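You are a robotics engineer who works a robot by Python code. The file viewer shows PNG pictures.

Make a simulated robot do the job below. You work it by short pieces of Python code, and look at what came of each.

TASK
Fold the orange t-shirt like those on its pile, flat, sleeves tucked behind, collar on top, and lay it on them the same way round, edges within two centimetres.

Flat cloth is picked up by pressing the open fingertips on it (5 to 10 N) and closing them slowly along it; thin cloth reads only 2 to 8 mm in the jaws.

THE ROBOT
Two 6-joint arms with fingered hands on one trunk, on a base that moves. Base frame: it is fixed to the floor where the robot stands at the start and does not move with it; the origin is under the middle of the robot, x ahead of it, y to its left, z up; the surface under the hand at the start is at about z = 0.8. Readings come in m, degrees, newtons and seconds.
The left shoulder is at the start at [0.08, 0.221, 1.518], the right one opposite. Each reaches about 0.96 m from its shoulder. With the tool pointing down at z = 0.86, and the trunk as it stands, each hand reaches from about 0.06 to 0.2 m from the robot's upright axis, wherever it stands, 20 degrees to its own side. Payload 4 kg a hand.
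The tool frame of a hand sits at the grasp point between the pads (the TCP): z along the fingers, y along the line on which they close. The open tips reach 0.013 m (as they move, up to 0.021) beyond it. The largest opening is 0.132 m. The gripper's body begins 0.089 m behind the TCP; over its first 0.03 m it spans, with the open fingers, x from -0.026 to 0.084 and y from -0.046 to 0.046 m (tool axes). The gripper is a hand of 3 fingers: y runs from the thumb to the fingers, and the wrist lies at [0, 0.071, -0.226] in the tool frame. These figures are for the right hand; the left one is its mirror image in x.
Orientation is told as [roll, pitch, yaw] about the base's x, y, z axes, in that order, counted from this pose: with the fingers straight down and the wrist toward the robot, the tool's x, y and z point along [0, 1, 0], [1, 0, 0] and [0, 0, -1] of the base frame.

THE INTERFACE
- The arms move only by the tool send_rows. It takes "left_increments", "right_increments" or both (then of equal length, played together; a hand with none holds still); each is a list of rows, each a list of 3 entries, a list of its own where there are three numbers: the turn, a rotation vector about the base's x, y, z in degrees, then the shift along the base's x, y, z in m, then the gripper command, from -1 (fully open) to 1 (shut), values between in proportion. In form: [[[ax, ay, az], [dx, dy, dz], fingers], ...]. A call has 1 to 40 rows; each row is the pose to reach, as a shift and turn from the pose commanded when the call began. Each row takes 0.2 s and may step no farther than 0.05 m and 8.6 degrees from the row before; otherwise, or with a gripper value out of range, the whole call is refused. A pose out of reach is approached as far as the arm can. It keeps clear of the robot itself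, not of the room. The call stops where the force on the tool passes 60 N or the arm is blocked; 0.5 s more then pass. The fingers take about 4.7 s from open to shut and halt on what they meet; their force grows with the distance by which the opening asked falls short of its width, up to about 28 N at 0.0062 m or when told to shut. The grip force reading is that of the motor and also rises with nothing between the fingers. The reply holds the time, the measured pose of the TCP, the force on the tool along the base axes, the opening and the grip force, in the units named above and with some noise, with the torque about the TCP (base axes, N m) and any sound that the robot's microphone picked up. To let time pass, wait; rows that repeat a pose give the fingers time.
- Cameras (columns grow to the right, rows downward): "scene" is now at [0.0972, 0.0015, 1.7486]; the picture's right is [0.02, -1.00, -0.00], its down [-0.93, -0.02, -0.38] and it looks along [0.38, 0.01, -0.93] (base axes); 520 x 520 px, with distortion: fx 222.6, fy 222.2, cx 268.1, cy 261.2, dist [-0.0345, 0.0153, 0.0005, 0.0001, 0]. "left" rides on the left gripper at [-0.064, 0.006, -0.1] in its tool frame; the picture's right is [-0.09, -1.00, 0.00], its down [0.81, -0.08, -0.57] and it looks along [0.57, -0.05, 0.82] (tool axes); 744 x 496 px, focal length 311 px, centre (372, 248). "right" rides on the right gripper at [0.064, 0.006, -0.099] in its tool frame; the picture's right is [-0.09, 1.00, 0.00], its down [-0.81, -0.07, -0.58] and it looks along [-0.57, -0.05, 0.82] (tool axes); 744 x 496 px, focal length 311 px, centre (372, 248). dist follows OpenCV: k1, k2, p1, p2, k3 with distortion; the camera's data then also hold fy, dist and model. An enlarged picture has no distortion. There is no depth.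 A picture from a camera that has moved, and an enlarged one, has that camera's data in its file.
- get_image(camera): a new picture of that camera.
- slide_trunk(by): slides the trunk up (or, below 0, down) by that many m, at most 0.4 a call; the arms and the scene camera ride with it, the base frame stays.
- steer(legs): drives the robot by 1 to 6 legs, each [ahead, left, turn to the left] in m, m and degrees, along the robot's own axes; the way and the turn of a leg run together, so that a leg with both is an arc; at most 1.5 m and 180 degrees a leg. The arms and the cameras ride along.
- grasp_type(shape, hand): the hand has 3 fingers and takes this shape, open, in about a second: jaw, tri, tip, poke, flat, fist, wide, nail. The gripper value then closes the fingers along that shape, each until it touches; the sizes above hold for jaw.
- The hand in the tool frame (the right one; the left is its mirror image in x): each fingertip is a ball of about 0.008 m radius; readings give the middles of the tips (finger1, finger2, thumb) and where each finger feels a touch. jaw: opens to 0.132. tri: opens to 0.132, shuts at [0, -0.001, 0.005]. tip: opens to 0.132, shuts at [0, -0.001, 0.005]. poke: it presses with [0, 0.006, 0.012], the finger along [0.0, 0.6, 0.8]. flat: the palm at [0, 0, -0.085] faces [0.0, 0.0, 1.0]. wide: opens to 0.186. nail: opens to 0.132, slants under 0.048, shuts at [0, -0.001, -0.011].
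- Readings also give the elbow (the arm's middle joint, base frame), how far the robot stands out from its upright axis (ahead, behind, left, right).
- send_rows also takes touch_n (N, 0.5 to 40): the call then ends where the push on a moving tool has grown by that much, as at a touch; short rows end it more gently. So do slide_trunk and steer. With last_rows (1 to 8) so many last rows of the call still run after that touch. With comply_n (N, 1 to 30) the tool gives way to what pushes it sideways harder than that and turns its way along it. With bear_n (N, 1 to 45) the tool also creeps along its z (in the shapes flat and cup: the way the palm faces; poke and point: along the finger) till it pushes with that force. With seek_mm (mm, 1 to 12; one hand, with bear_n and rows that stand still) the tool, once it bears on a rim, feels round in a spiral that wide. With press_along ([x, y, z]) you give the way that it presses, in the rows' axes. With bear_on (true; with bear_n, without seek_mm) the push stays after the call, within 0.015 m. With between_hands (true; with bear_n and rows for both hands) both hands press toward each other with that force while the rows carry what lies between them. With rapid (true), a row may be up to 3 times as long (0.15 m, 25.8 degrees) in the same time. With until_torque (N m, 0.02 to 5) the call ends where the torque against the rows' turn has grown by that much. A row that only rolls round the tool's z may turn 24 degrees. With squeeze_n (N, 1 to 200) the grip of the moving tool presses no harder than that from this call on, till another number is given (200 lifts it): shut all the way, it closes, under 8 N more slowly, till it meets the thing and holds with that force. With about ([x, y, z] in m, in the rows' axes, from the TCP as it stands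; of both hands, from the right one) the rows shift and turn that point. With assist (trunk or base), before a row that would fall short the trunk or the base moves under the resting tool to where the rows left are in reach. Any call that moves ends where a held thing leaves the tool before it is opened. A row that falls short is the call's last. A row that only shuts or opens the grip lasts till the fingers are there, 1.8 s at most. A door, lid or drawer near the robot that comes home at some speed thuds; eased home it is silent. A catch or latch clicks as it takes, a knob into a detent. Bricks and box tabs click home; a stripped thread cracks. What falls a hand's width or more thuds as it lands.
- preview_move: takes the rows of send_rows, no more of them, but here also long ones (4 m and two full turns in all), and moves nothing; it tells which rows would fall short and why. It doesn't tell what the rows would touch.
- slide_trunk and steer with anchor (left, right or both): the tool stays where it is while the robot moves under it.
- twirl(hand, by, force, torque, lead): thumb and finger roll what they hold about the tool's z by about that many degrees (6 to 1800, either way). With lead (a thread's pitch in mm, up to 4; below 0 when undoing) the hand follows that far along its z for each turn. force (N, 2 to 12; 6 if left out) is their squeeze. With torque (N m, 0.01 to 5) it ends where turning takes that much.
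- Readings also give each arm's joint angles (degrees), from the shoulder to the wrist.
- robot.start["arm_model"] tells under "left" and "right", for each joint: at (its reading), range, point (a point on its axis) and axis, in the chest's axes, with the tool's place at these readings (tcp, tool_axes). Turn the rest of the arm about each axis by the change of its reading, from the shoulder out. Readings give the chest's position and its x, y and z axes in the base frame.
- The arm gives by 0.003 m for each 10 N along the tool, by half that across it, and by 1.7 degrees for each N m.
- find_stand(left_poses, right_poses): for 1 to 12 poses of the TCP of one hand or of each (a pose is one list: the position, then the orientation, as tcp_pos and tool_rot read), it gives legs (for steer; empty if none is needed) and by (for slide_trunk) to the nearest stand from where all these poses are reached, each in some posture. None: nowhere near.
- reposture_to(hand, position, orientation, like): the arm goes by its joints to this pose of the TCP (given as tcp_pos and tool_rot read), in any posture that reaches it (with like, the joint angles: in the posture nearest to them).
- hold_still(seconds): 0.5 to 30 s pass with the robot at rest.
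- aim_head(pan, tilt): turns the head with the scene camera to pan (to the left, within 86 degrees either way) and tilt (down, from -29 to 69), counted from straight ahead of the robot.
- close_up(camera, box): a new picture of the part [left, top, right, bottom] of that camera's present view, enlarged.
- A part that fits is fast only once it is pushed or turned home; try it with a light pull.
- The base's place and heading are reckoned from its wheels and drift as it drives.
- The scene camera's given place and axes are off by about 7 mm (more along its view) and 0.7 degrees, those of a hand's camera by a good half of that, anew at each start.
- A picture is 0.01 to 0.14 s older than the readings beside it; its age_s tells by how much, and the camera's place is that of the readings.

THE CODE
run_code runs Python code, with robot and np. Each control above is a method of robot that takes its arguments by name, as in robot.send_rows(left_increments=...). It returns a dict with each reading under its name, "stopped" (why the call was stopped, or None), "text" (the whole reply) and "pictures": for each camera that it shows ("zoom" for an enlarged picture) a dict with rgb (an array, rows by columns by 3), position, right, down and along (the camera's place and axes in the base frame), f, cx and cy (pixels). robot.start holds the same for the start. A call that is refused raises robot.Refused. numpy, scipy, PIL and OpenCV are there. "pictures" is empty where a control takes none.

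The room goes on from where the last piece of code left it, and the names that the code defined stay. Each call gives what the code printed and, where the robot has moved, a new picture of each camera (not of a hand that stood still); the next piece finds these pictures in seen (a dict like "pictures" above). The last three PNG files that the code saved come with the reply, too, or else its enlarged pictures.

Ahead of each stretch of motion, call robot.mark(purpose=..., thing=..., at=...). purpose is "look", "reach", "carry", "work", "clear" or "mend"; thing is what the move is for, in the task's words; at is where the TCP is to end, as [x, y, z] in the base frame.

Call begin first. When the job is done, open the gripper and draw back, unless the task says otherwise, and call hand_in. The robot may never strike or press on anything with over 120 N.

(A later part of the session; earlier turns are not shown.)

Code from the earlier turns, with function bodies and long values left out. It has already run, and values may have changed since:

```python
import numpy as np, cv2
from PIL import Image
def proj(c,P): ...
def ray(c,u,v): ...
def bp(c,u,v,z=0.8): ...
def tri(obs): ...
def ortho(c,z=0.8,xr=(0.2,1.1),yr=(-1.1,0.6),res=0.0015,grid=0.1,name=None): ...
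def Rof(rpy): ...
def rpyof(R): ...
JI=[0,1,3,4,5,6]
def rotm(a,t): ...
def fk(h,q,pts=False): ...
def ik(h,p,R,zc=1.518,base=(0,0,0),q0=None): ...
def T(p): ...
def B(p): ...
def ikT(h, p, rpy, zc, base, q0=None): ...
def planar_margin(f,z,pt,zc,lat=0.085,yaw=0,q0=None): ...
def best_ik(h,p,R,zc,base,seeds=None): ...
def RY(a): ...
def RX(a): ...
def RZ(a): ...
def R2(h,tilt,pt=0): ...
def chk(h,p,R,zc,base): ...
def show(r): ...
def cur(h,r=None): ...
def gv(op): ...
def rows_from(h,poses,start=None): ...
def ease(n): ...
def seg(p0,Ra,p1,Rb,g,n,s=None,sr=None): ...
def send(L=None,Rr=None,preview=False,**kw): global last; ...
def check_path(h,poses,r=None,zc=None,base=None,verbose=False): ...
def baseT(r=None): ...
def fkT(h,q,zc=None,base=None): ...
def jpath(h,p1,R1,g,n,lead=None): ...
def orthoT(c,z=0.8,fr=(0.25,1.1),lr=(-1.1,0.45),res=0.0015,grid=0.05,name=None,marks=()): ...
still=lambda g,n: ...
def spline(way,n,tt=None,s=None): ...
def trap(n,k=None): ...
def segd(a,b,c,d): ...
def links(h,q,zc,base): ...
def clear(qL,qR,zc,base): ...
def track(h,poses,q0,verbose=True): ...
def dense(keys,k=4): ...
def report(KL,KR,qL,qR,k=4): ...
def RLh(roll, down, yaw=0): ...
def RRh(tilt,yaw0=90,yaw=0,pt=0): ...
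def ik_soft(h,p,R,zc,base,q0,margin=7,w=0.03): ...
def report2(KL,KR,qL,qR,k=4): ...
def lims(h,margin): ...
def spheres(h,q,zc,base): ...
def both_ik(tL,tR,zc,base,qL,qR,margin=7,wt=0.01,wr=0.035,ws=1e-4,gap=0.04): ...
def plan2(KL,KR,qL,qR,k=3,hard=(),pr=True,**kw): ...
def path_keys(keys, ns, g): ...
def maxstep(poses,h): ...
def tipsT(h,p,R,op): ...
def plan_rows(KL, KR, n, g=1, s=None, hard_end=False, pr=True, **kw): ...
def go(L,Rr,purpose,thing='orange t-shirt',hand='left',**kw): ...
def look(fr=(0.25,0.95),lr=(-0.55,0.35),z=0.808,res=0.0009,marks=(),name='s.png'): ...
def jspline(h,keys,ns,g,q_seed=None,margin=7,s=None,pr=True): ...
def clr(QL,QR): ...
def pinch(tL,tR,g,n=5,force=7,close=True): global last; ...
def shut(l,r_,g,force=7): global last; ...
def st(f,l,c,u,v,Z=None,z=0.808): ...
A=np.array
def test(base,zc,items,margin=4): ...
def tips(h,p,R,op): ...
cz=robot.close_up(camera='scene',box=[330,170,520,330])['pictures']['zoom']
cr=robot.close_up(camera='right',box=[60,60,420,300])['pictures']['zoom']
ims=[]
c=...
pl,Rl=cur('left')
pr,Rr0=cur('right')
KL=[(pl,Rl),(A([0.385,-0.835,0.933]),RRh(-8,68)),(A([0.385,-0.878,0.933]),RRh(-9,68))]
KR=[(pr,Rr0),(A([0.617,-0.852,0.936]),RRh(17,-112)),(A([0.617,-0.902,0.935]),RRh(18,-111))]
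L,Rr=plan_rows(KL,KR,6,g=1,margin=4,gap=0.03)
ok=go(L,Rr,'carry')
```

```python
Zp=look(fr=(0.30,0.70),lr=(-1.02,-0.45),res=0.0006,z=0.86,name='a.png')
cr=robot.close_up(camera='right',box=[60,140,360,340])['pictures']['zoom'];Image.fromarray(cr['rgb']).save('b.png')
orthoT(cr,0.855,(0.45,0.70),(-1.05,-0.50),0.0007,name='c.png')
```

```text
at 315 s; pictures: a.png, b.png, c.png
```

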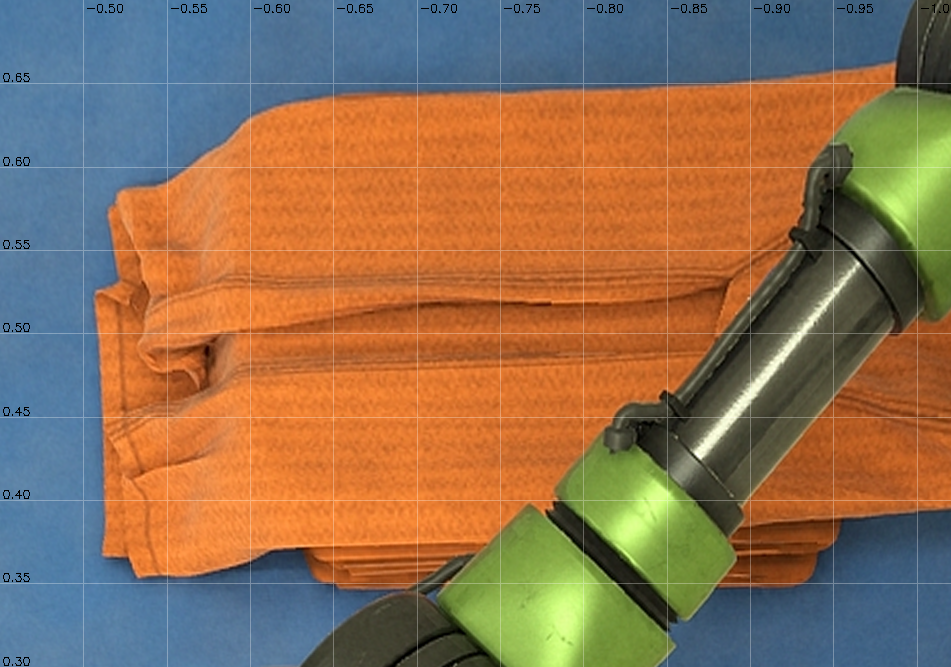

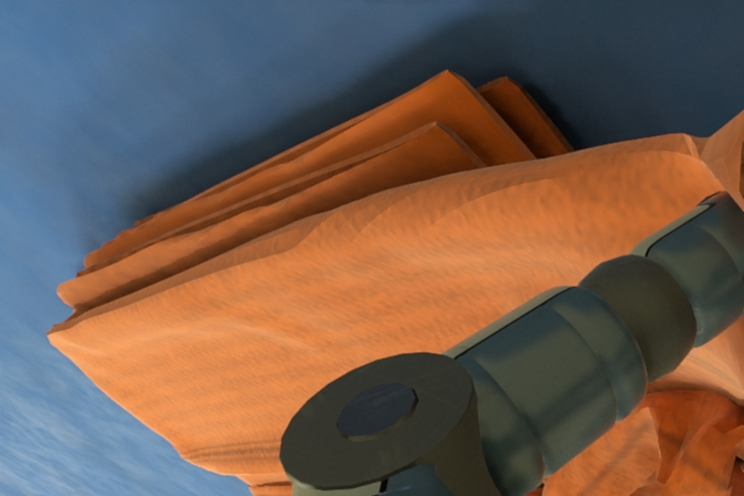

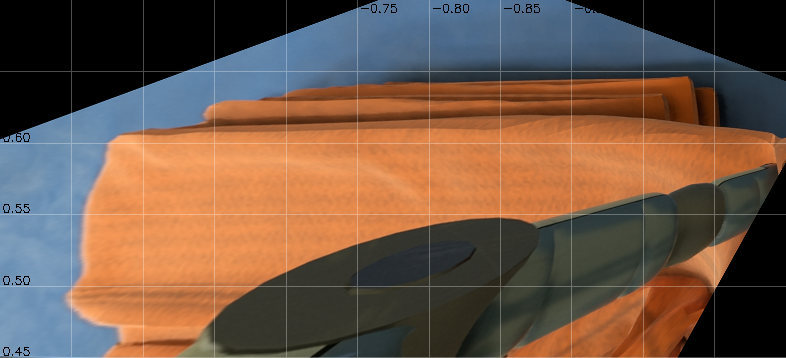

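```python
c=seen['right'];print(T(c['position']).round(3))
print('table end by right cam',T(bp(c,656,100,0.8)).round(3),T(bp(c,653,360,0.8)).round(3))
c2=seen['left'];print(T(c2['position']).round(3),'by left cam',T(bp(c2,532,177,0.8)).round(3))
s=seen['scene'];print(T(s['position']).round(3),'by scene',T(bp(s,375,276.5,0.8)).round(3))
for nm,uv in dict(top=(435,122),mid=(447,70),bot=(505,76),topsh=(57,291),midsh=(85,260)).items():
    print(nm,[T(bp(cr,*uv,z)).round(3)[:2] for z in (0.81,0.83,0.85,0.87)])
```

```text
[ 0.678 -1.16   1.02 ]
table end by right cam [ 0.578 -1.222  0.8  ] [ 0.313 -1.227  0.8  ]
[ 0.451 -1.078  1.033] by left cam [ 0.308 -1.228  0.8  ]
[ 0.03  -0.811  1.625] by scene [ 0.313 -1.22   0.8  ]
top [array([ 0.623, -0.909]), array([ 0.628, -0.933]), array([ 0.633, -0.957]), array([ 0.638, -0.981])]
mid [array([ 0.638, -0.932]), array([ 0.642, -0.954]), array([ 0.646, -0.976]), array([ 0.649, -0.998])]
bot [array([ 0.628, -0.954]), array([ 0.633, -0.974]), array([ 0.638, -0.994]), array([ 0.642, -1.013])]
topsh [array([ 0.613, -0.509]), array([ 0.619, -0.571]), array([ 0.626, -0.634]), array([ 0.632, -0.696])]
midsh [array([ 0.625, -0.579]), array([ 0.63 , -0.635]), array([ 0.635, -0.69 ]), array([ 0.64 , -0.746])]
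at 315 s; pictures: none, as the robot has not moved
```

```python
robot.mark(purpose='carry',thing='orange t-shirt',at=B([0.39,-1.25,0.935]).tolist())
last=robot.steer(legs=[[0.001,-0.17,0]]);show(last)
Zp=look(fr=(0.30,0.70),lr=(-1.12,-0.52),res=0.0006,z=0.86,name='a.png')
```

```text
left T [ 0.391 -1.255  0.933] rpyT [-3.6  9.8 67.8] F [-2.  -1.4 -0.4] open 0.0105 g 28.1 q [-44.  29.  78.  44. -82. 114.]
right T [ 0.622 -1.278  0.934] rpyT [  -6.8   17.1 -111.9] F [ 0.2 -0.4 -1.5] open 0.007 g 27.8 q [ 20.  39.  58.  58. -97. 101.]
base T [-0.062 -0.982] 0.5 chest z 1.3941 t 317.5 stopped None
at 318 s; pictures: scene, right, left, a.png
```

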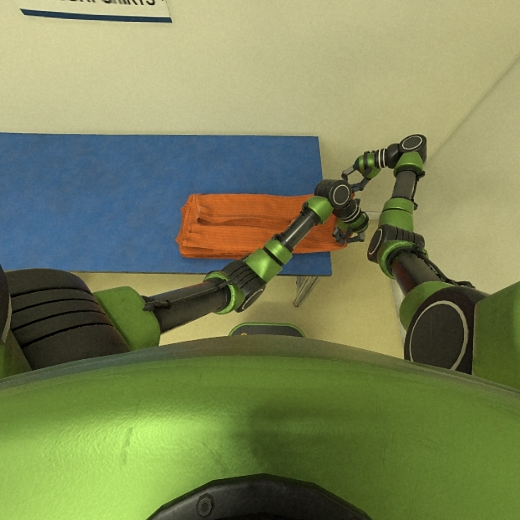

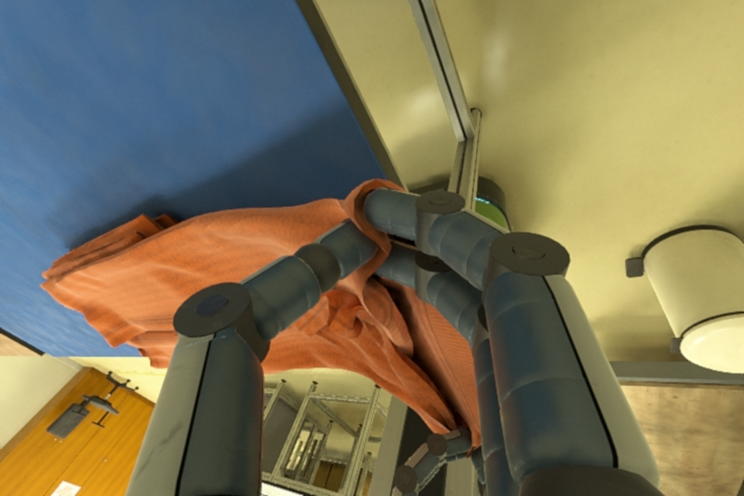

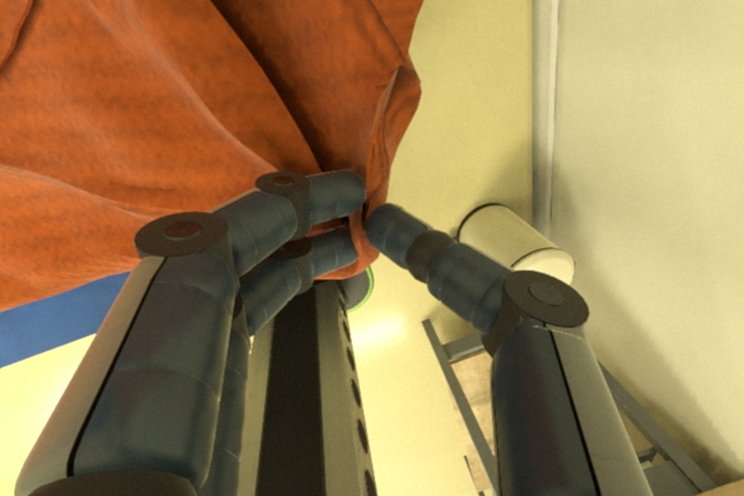

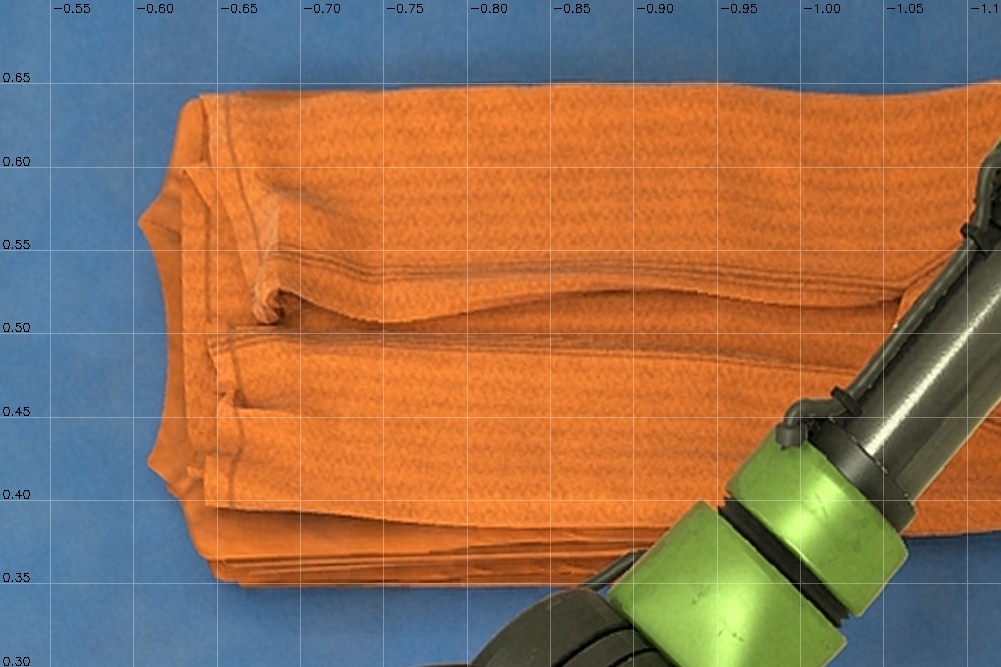

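```python
pl,Rl=cur('left');pr,Rr0=cur('right')
KL=[(pl,Rl),(A([0.390,-1.274,0.932]),RRh(-9,68))]
KR=[(pr,Rr0),(A([0.621,-1.288,0.933]),RRh(18,-111))]
L1,R1=plan_rows(KL,KR,3,g=1,margin=4,gap=0.028,s=A([0.4,0.85,1.0]))
KL=[KL[-1],(A([0.387,-1.18,0.910]),RRh(-10,74)),(A([0.385,-1.08,0.918]),RRh(-10,82)),(A([0.383,-0.965,0.940]),RRh(-12,92))]
KR=[KR[-1],(A([0.618,-1.188,0.910]),RRh(14,-111)),(A([0.616,-1.084,0.918]),RRh(8,-112)),(A([0.614,-0.967,0.940]),RRh(0,-112))]
L2,R2=plan_rows(KL,KR,13,g=1,margin=4,gap=0.028)
L,Rr=L1+L2,R1+R2
ok=go(L,Rr,'work')
if ok: Zp=look(fr=(0.28,0.74),lr=(-1.2,-0.52),res=0.0007,z=0.86,name='a.png')
```

```text
e0.0001 aa0.028 tt0.046 zmin0.954 dev [4. 0. 0.] [2. 0. 0.] end [-45.  32.  71.  47. -79. 112.] [ 22.  41.  53.  59. -97.  98.] (np.float64(0.009), np.float64(1.0)) (np.float64(0.004), np.float64(0.9))
e0.0008 aa0.025 tt0.036 zmin0.933 dev [2. 0. 0.] [2. 0. 0.] end [-14.   3. 115.  49. -96. 121.] [-16.  36.  69.  32. -79. 129.] (np.float64(0.031), np.float64(2.7)) (np.float64(0.032), np.float64(2.0))
left T [ 0.383 -0.962  0.94 ] rpyT [ 0.4 11.5 92.1] F [-1.7 -2.5 -0.6] open 0.0105 g 28.3 q [-14.   2. 116.  50. -97. 121.]
right T [ 0.614 -0.965  0.941] rpyT [   0.3    0.7 -111.8] F [ 0.1 -0.5 -0.7] open 0.0066 g 27.4 q [-17.  36.  70.  31. -79. 130.]
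base T [-0.062 -0.981] 0.6 chest z 1.3941 t 322.5 stopped None
at 323 s; pictures: scene, right, left, a.png
```

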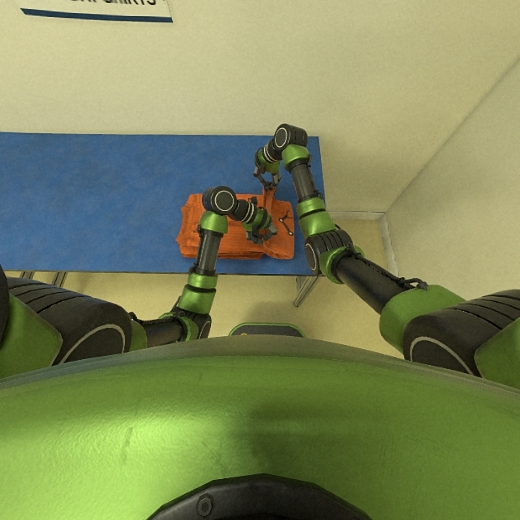

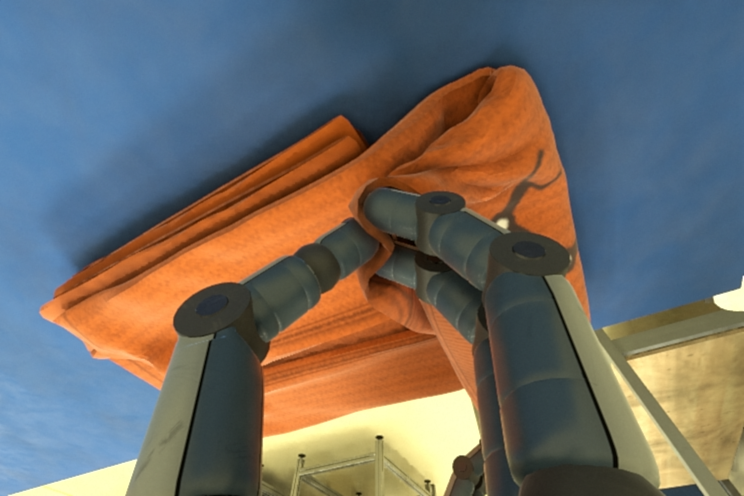

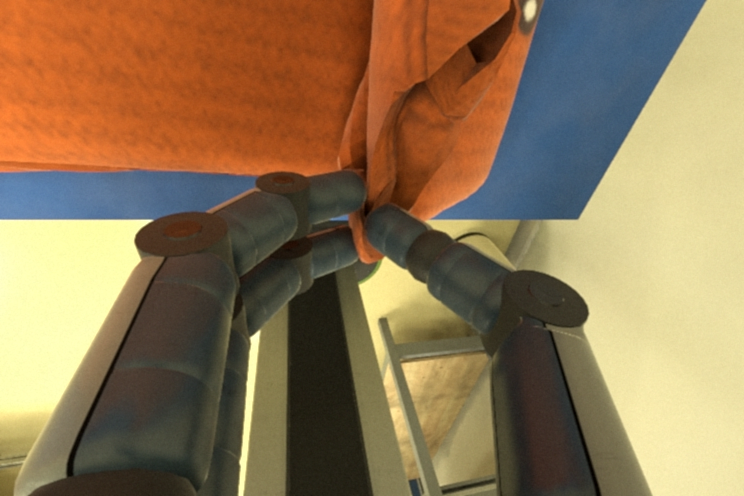

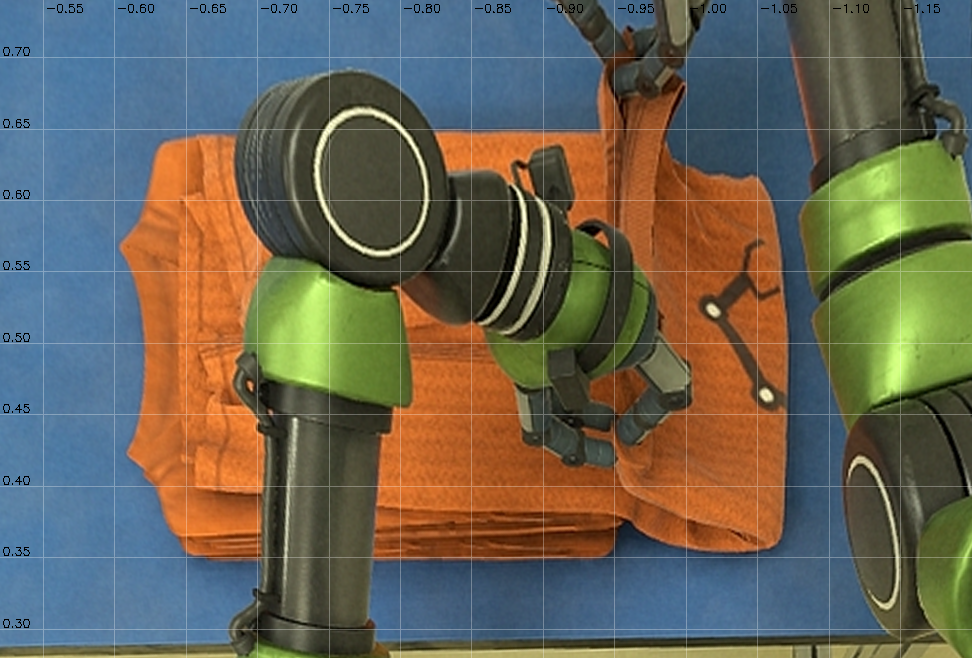

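```python
robot.mark(purpose='work',thing='orange t-shirt',at=B([0.38,-0.71,0.94]).tolist())
last=robot.steer(legs=[[0,0.25,0]]);show(last)
Zp=look(fr=(0.28,0.74),lr=(-1.08,-0.52),res=0.0006,z=0.86,name='a.png')
```

```text
left T [ 0.378 -0.707  0.94 ] rpyT [ 0.5 11.8 92.3] F [-2.4 -2.1 -0.5] open 0.0105 g 27.9 q [-14.   2. 116.  50. -96. 121.]
right T [ 0.609 -0.708  0.941] rpyT [   0.3    0.6 -111.5] F [-0.2  0.  -0.1] open 0.0066 g 28.0 q [-17.  36.  70.  31. -79. 130.]
base T [-0.066 -0.732] 0.5 chest z 1.3941 t 324.9 stopped None
at 325 s; pictures: scene, right, left, a.png
```

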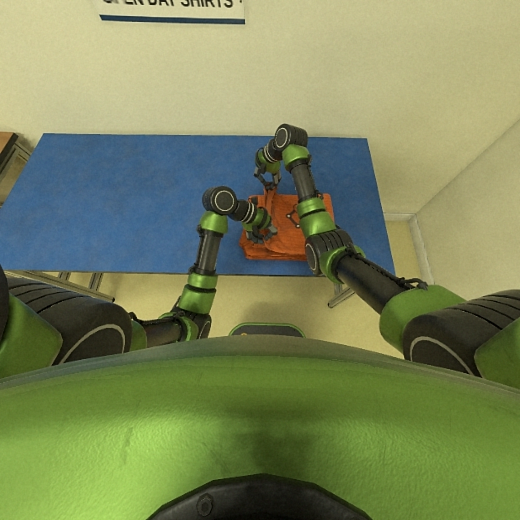

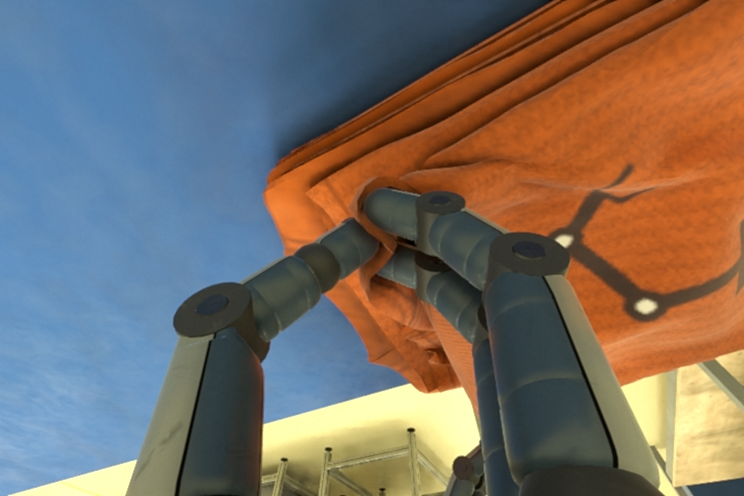

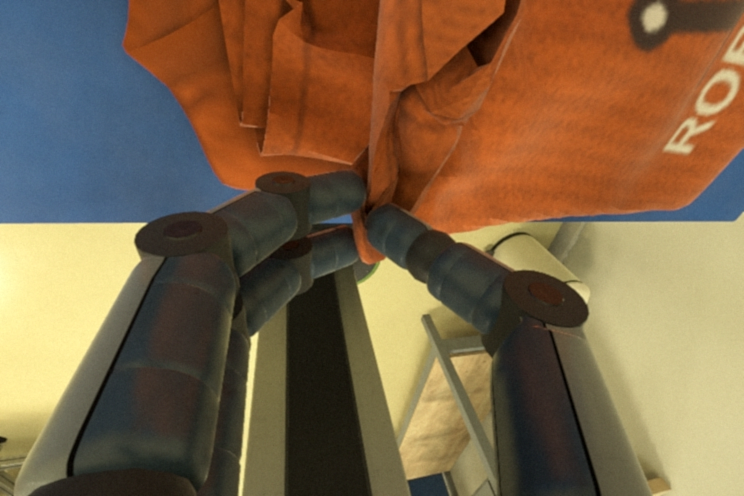

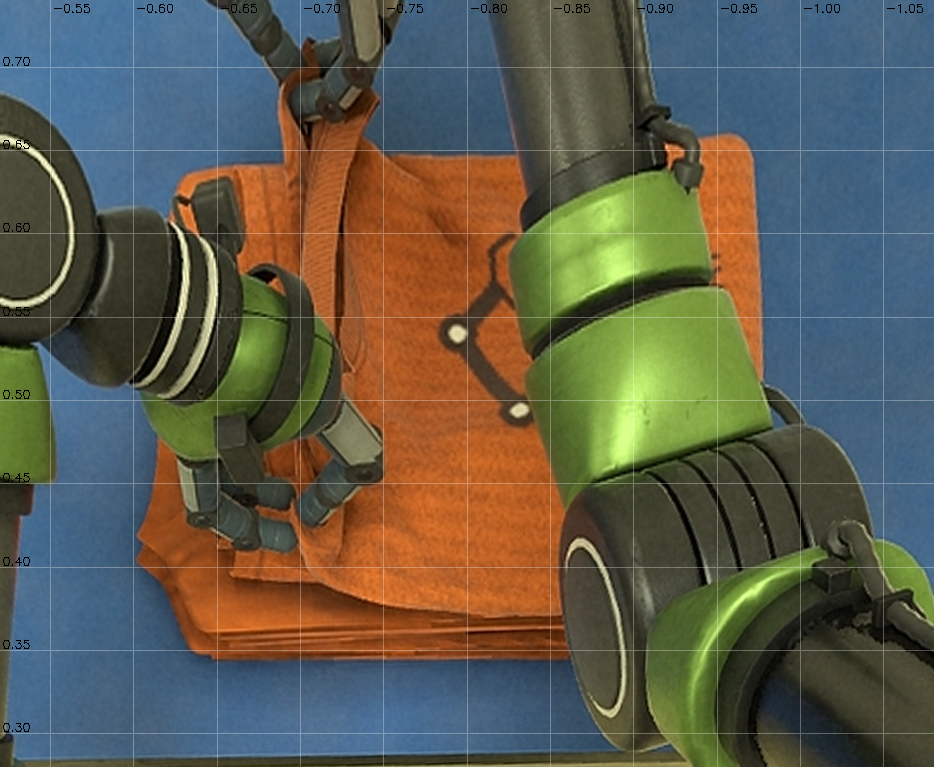

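```python
qL0=np.array(last['left_joint angles'])[JI];qR0=np.array(last['right_joint angles'])[JI]
for bl in (-0.732,-0.64,-0.55):
    print('base l',bl)
    for yl,yr in ((110,-112),(130,-130)):
        test((-0.066,bl,0.5),1.394,[([0.374,-0.632,0.897],RRh(t,yl),[0.607,-0.635,0.897],RRh(t,yr)) for t in (-20,-35,-50)])
```

```text
base l -0.732
  l-0.63 z0.90 e0.0002 aa0.093 tt0.036 [-1.  0.  0.] [ 3.  0. -0.] [  2.  -5. 113.  56. -90. 120.] [-29.  48.  41.  11. -66. 136.]
  l-0.63 z0.90 e0.0005 aa0.097 tt0.036 [-1. -0. -0.] [7. 0. 0.] [  9.  -5. 107.  73. -90. 113.] [-33.  57.  22.  -1. -61. 141.]
  l-0.63 z0.90 e0.0014 aa0.094 tt0.040 [-1. -0. -0.] [17.  1.  0.] [ 15.  -4.  97.  88. -93. 108.] [-35.  57.  22.  -8. -61. 141.]
  l-0.63 z0.90 e0.0002 aa0.075 tt0.029 [-0.  0.  0.] [ 3. -0. -0.] [  1.  -8. 117.  48. -79. 137.] [-31.  45.  46.  -1. -62. 157.]
  l-0.63 z0.90 e0.0004 aa0.087 tt0.026 [-1. -0. -0.] [ 5.  0. -0.] [  8.  -8. 111.  65. -79. 131.] [-35.  54.  27. -16. -58. 163.]
  l-0.63 z0.90 e0.0010 aa0.084 tt0.028 [-1. -0. -0.] [14.  0.  0.] [ 14.  -8. 102.  82. -81. 125.] [-38.  55.  22. -26. -56. 164.]
base l -0.64
  l-0.63 z0.90 e0.0001 aa0.066 tt0.036 [-0.  0.  0.] [ 1.  0. -0.] [-13.  -4. 112.  51. -78. 128.] [-22.  39.  57.  12. -76. 131.]
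  l-0.63 z0.90 e0.0001 aa0.074 tt0.034 [-1. -0. -0.] [ 2.  0. -0.] [ -6.  -6. 107.  69. -76. 119.] [-27.  46.  44.  -3. -75. 135.]
  l-0.63 z0.90 e0.0004 aa0.094 tt0.033 [-1. -0. -0.] [5. 0. 0.] [ -0.  -6.  99.  86. -78. 109.] [-31.  54.  26. -15. -70. 140.]
  l-0.63 z0.90 e0.0001 aa0.050 tt0.034 [-0.  0.  0.] [ 1. -0. -0.] [-15.  -7. 115.  40. -68. 148.] [-24.  37.  62.   2. -70. 149.]
  l-0.63 z0.90 e0.0001 aa0.055 tt0.031 [-1. -0. -0.] [ 1. -0. -0.] [ -8.  -9. 111.  59. -65. 139.] [-29.  42.  49. -14. -70. 153.]
  l-0.63 z0.90 e0.0003 aa0.069 tt0.028 [-1. -0. -0.] [ 4.  0. -0.] [ -2.  -9. 103.  79. -66. 128.] [-33.  50.  31. -27. -67. 159.]
base l -0.55
  l-0.63 z0.90 e0.0003 aa0.039 tt0.033 [2. 0. 0.] [ 1. -0. -0.] [-26.  -0. 107.  47. -67. 135.] [-14.  34.  67.  15. -82. 124.]
  l-0.63 z0.90 e0.0000 aa0.042 tt0.035 [-1. -0. -0.] [ 1.  0. -0.] [-20.  -3. 104.  64. -63. 125.] [-20.  37.  59.  -1. -82. 128.]
  l-0.63 z0.90 e0.0001 aa0.058 tt0.035 [-2. -0. -0.] [ 2.  0. -0.] [-15.  -4.  97.  85. -63. 110.] [-24.  42.  46. -16. -80. 132.]
  l-0.63 z0.90 e0.0009 aa0.037 tt0.033 [4. 1. 0.] [ 4. -0. -0.] [-28.  -4. 111.  34. -55. 157.] [-15.  30.  74.   8. -74. 140.]
  l-0.63 z0.90 e0.0005 aa0.038 tt0.034 [ 2.  0. -0.] [ 2. -0. -0.] [-22.  -6. 107.  54. -50. 146.] [-21.  34.  64.  -9. -75. 144.]
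  l-0.63 z0.90 e0.0001 aa0.040 tt0.034 [-2. -0. -0.] [ 2. -0. -0.] [-17.  -7. 101.  76. -51. 132.] [-26.  39.  51. -25. -74. 148.]
at 325 s; pictures: none, as the robot has not moved
```

```python
pl,Rl=cur('left');pr,Rr0=cur('right')
KL=[(pl,Rl),(A([0.376,-0.675,0.925]),RRh(-28,104)),(A([0.374,-0.640,0.897]),RRh(-42,112))]
KR=[(pr,Rr0),(A([0.608,-0.677,0.926]),RRh(-18,-116)),(A([0.607,-0.642,0.898]),RRh(-33,-120))]
L,Rr=plan_rows(KL,KR,8,g=1,margin=4,gap=0.028)
ok=go(L,Rr,'work')
if ok: Zp=look(fr=(0.30,0.72),lr=(-1.04,-0.52),res=0.0005,z=0.87,name='a.png')
```

```text
e0.0001 aa0.076 tt0.035 zmin0.905 dev [3. 0. 0.] [7. 0. 0.] end [ 11.  -5. 103.  78. -89. 113.] [-33.  50.  37.  -4. -64. 148.] (np.float64(0.015), np.float64(5.5)) (np.float64(0.015), np.float64(4.6))
left T [ 0.374 -0.641  0.897] rpyT [ 18.1  36.3 118.1] F [-4.5 -3.2  0.1] open 0.0105 g 28.3 q [ 10.  -6. 104.  78. -88. 114.]
right T [ 0.607 -0.642  0.898] rpyT [  17.2  -21.4 -122.3] F [ 0.4 -0.3  1. ] open 0.0066 g 27.3 q [-33.  48.  41.  -4. -65. 148.]
base T [-0.066 -0.732] 0.5 chest z 1.3941 t 327.3 stopped None
at 327 s; pictures: scene, right, left, a.png
```

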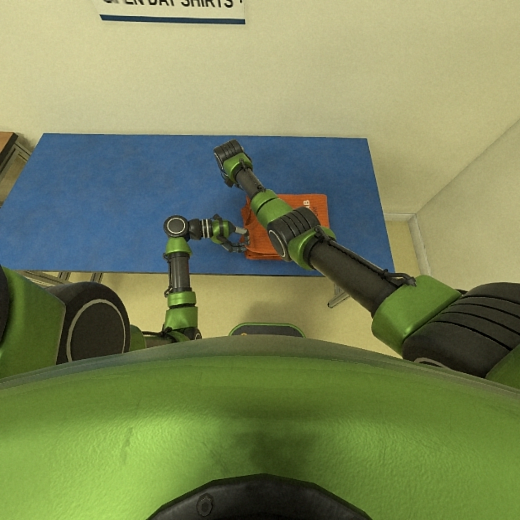

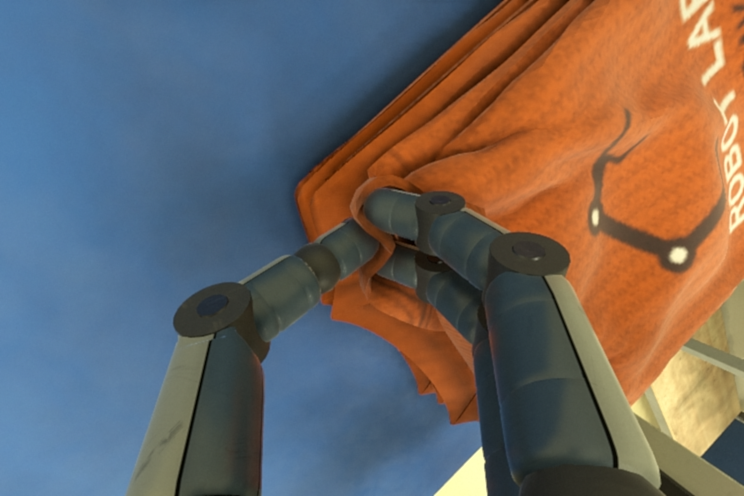

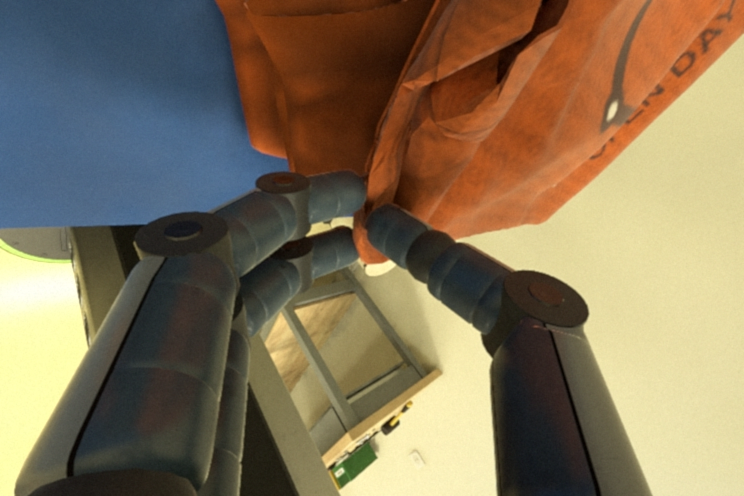

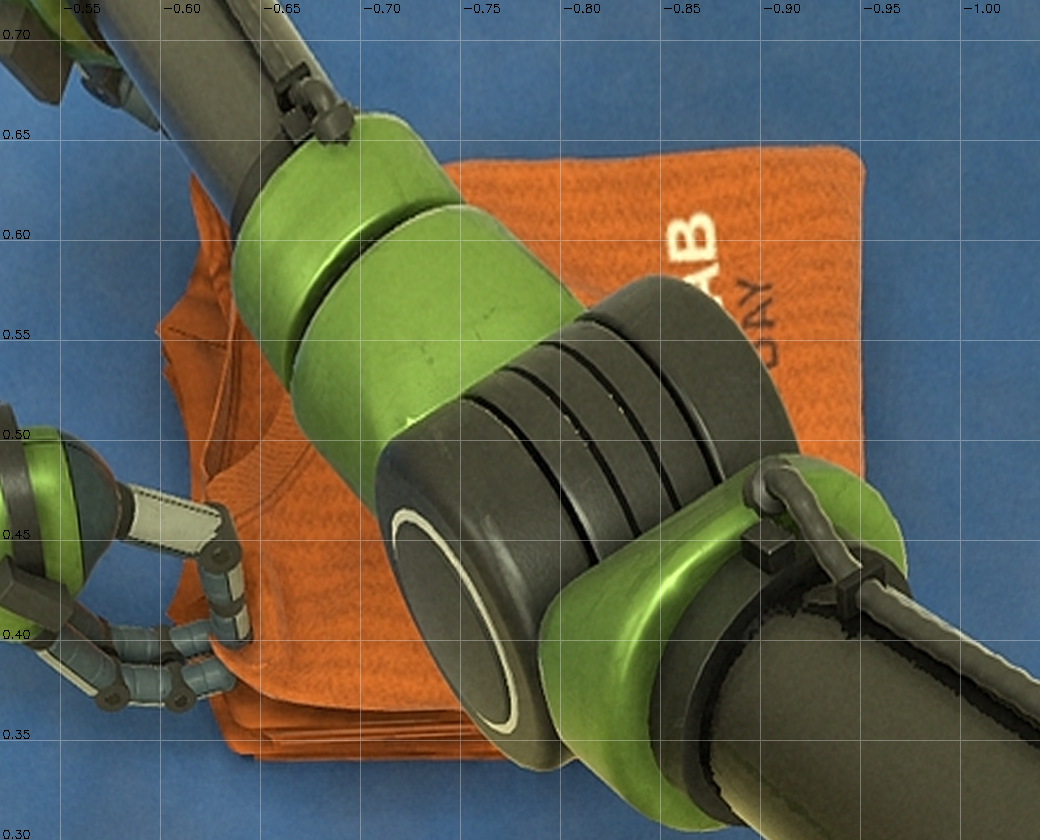

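```python
cl=robot.close_up(camera='left',box=[300,0,660,240])['pictures']['zoom']
im=cl['rgb'].astype(float);Image.fromarray(np.clip(255*(im/255)**0.7,0,255).astype(np.uint8)).save('a.png')
cr=robot.close_up(camera='right',box=[280,130,620,360])['pictures']['zoom']
im=cr['rgb'].astype(float);Image.fromarray(np.clip(255*(im/255)**0.8,0,255).astype(np.uint8)).save('b.png')
Zs=look(fr=(0.33,0.66),lr=(-0.76,-0.56),res=0.0003,z=0.89,name='c.png')
print(T(cl['position']).round(3),T(cr['position']).round(3))
```

```text
[ 0.432 -0.555  0.954] [ 0.653 -0.63   1.006]
at 327 s; pictures: a.png, b.png, c.png
```

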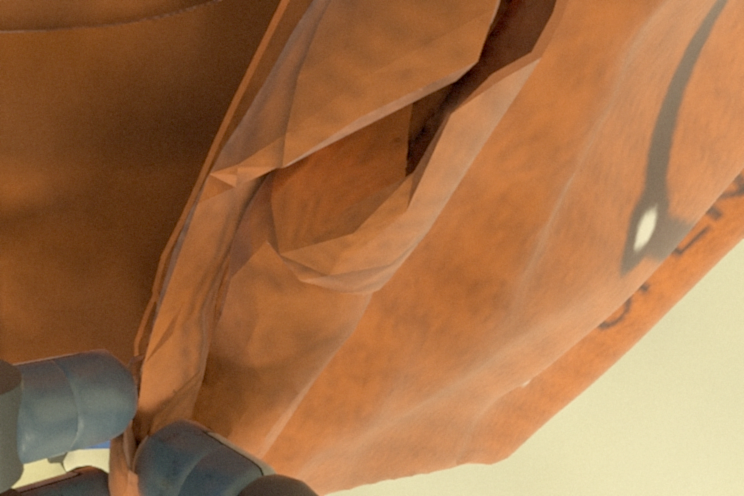

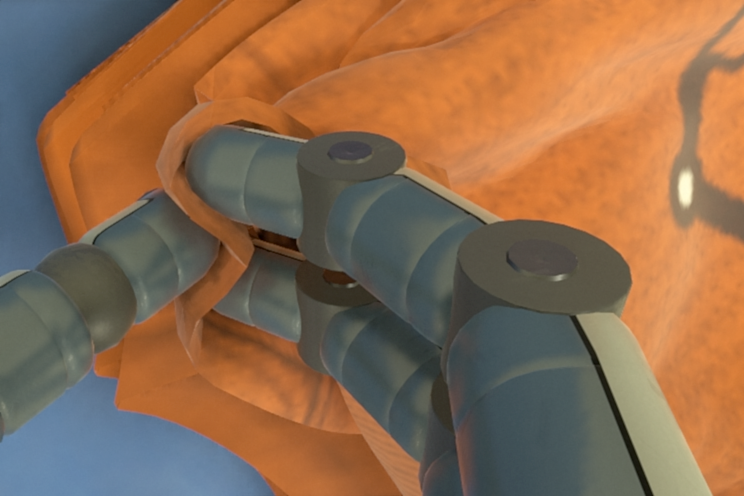

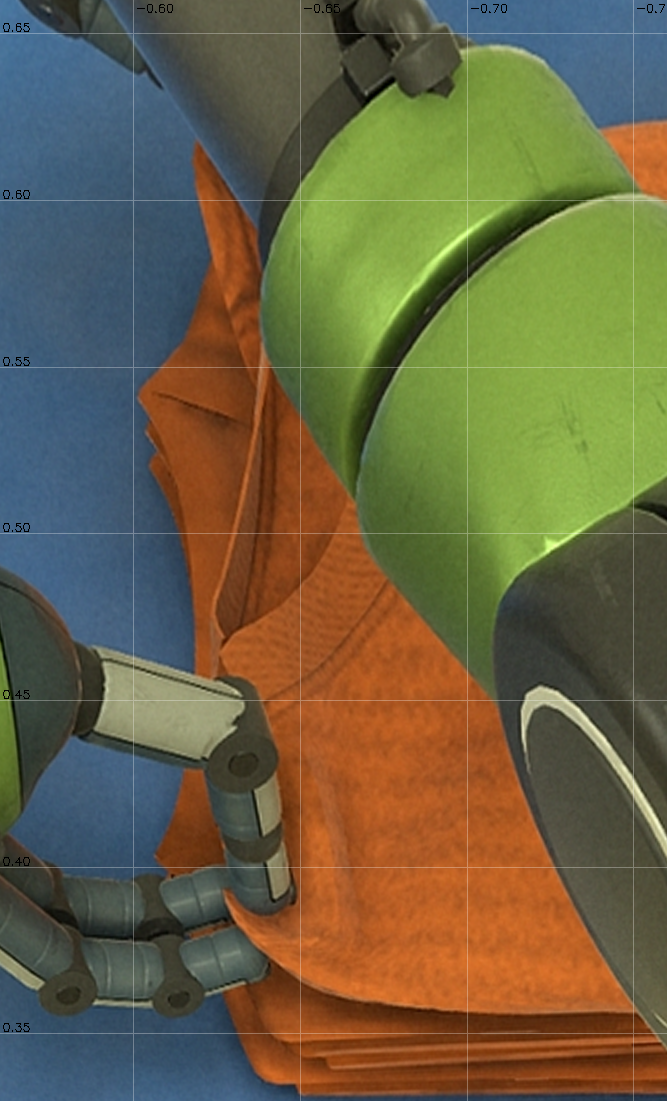

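```python
pl,Rl=cur('left');pr,Rr0=cur('right')
KL=[(pl,Rl),(A([0.369,-0.637,0.890]),RRh(-43,116)),(A([0.368,-0.634,0.880]),RRh(-44,120))]
KR=[(pr,Rr0),(A([0.606,-0.638,0.893]),RRh(-33,-130)),(A([0.606,-0.635,0.884]),RRh(-36,-138))]
L,Rr=plan_rows(KL,KR,6,g=1,margin=3,gap=0.028)
ok=go(L,Rr,'work')
if ok: Zp=look(fr=(0.30,0.72),lr=(-1.04,-0.52),res=0.0005,z=0.87,name='a.png')
```

```text
e0.0001 aa0.094 tt0.028 zmin0.885 dev [0. 0. 0.] [9. 0. 2.] end [ 13.  -8. 101.  80. -85. 115.] [-36.  49.  35. -21. -56. 169.] (np.float64(0.005), np.float64(2.1)) (np.float64(0.005), np.float64(4.2))
left T [ 0.368 -0.634  0.88 ] rpyT [ 25.7  37.3 128.6] F [-4.5 -3.6  0.8] open 0.0105 g 28.1 q [ 13.  -8. 102.  80. -85. 115.]
right T [ 0.606 -0.636  0.884] rpyT [  26.3  -15.9 -137.7] F [0.4 0.  1.9] open 0.0066 g 27.8 q [-36.  47.  38. -20. -58. 168.]
base T [-0.066 -0.732] 0.5 chest z 1.3941 t 329.2 stopped None
at 329 s; pictures: scene, right, left, a.png
```

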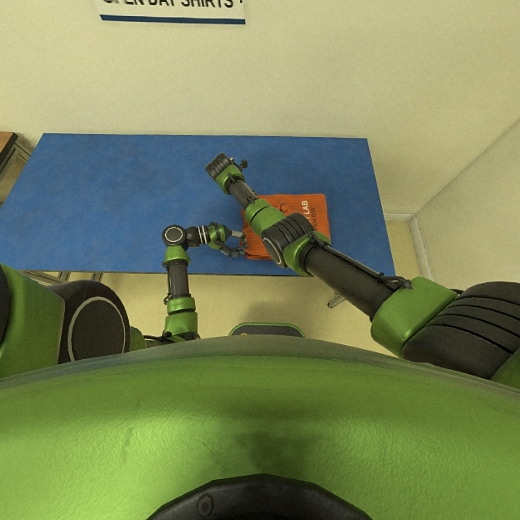

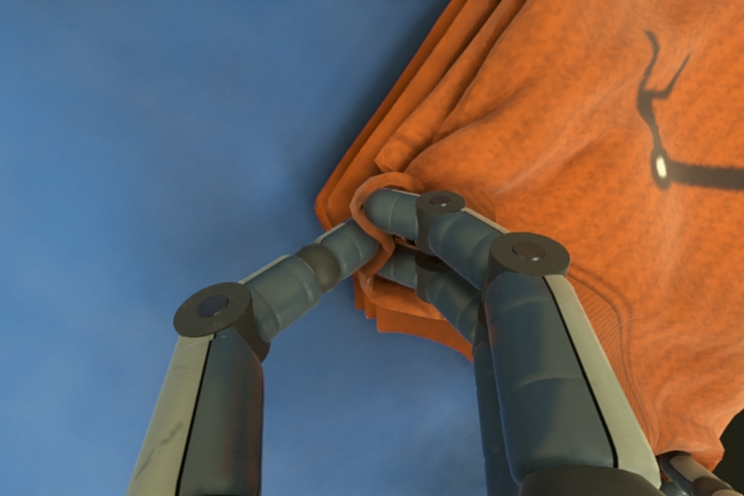

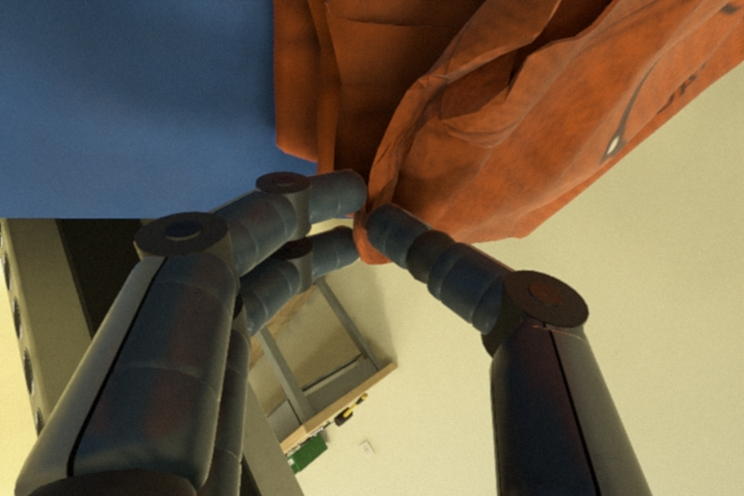

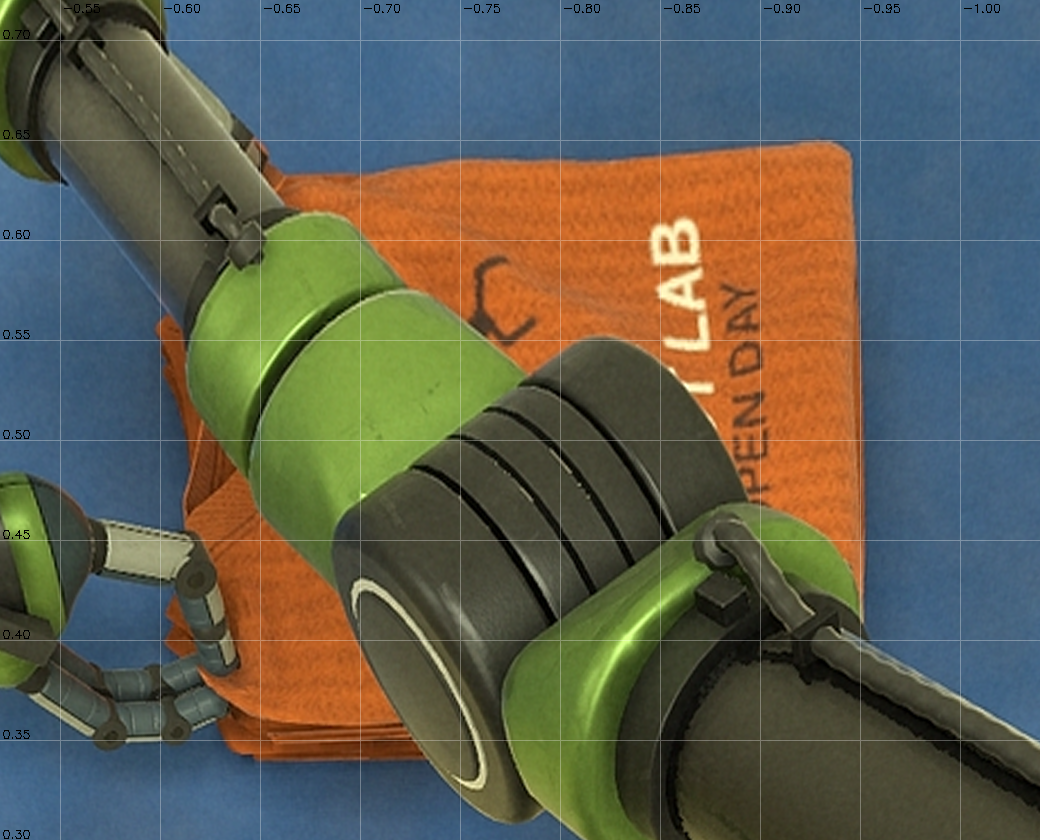

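```python
pl,Rl=cur('left');pr,Rr0=cur('right')
g=gv(0.028)
L=[(pl,Rl,g)]*3;Rr=[(pr,Rr0,g)]*3
aL=pl-0.035*Rl[:,2];aR=pr-0.04*Rr0[:,2]
L+=seg(pl,Rl,aL,Rl,g,4,s=A([0.08,0.3,0.62,1.0]));Rr+=seg(pr,Rr0,aR,Rr0,g,4,s=A([0.08,0.3,0.62,1.0]))
KL=[(aL,Rl),(A([0.39,-0.565,0.945]),RRh(-38,125)),(A([0.42,-0.53,0.965]),RRh(-32,135)),(A([0.44,-0.52,0.97]),RRh(-28,140))]
KR=[(aR,Rr0),(A([0.60,-0.63,0.985]),RY(-10)@RRh(-20,-125)),(A([0.55,-0.87,1.03]),RY(-20)@RRh(5,-100)),(A([0.45,-1.12,1.02]),RY(-25)@RRh(20,-80))]
n=18
s=np.cumsum(np.r_[np.linspace(0.5,1,4),np.ones(n-9),np.linspace(0.9,0.15,5)]);s/=s[-1]
L2,R2=plan_rows(KL,KR,n,g=g,s=s,margin=3,gap=0.04)
L+=L2;Rr+=R2
ok=go(L,Rr,'clear')
if ok: Zp=look(fr=(0.30,0.72),lr=(-1.04,-0.52),res=0.0005,z=0.87,name='a.png')
```

```text
e0.0003 aa0.104 tt0.037 zmin0.926 dev [1. 0. 0.] [37.  5.  3.] end [ 19.   6. 111.  58. -92. 145.] [  30.    5.  126.   38. -112.   67.] (np.float64(0.057), np.float64(3.1)) (np.float64(0.061), np.float64(8.7))
step too big right 0.049 8.7
at 329 s; pictures: none, as the robot has not moved
```

```python
L=L[:7];Rr=Rr[:7]
KR=[(aR,Rr0),(A([0.60,-0.63,0.98]),RY(-10)@RRh(-20,-125)),(A([0.56,-0.87,1.01]),RY(-25)@RRh(0,-105)),(A([0.48,-1.12,1.0]),RY(-42)@RRh(10,-88))]
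n=21
s=np.cumsum(np.r_[np.linspace(0.5,1,4),np.ones(n-9),np.linspace(0.9,0.15,5)]);s/=s[-1]
L2,R2=plan_rows(KL,KR,n,g=g,s=s,margin=3,gap=0.04)
L+=L2;Rr+=R2
ok=go(L,Rr,'clear')
if ok: Zp=look(fr=(0.30,0.72),lr=(-1.04,-0.52),res=0.0005,z=0.87,name='a.png')
```

```text
e0.0001 aa0.102 tt0.036 zmin0.924 dev [1. 0. 0.] [5. 0. 0.] end [ 19.   6. 111.  58. -92. 145.] [  40.   10.  107.   66. -112.   59.] (np.float64(0.054), np.float64(3.2)) (np.float64(0.057), np.float64(4.5))
left T [ 0.44 -0.52  0.97] rpyT [ 22.3  17.6 143.6] F [-4.  -2.5 -0.3] open 0.0277 g 0.1 q [ 20.   6. 112.  58. -92. 145.]
right T [ 0.48  -1.119  1.   ] rpyT [ 42.4   5.6 -82.6] F [ 0.9 -1.1 -1.5] open 0.0293 g 0.1 q [  41.   10.  108.   67. -112.   60.]
base T [-0.066 -0.732] 0.5 chest z 1.3941 t 337.4 stopped None
at 337 s; pictures: scene, right, left, a.png
```

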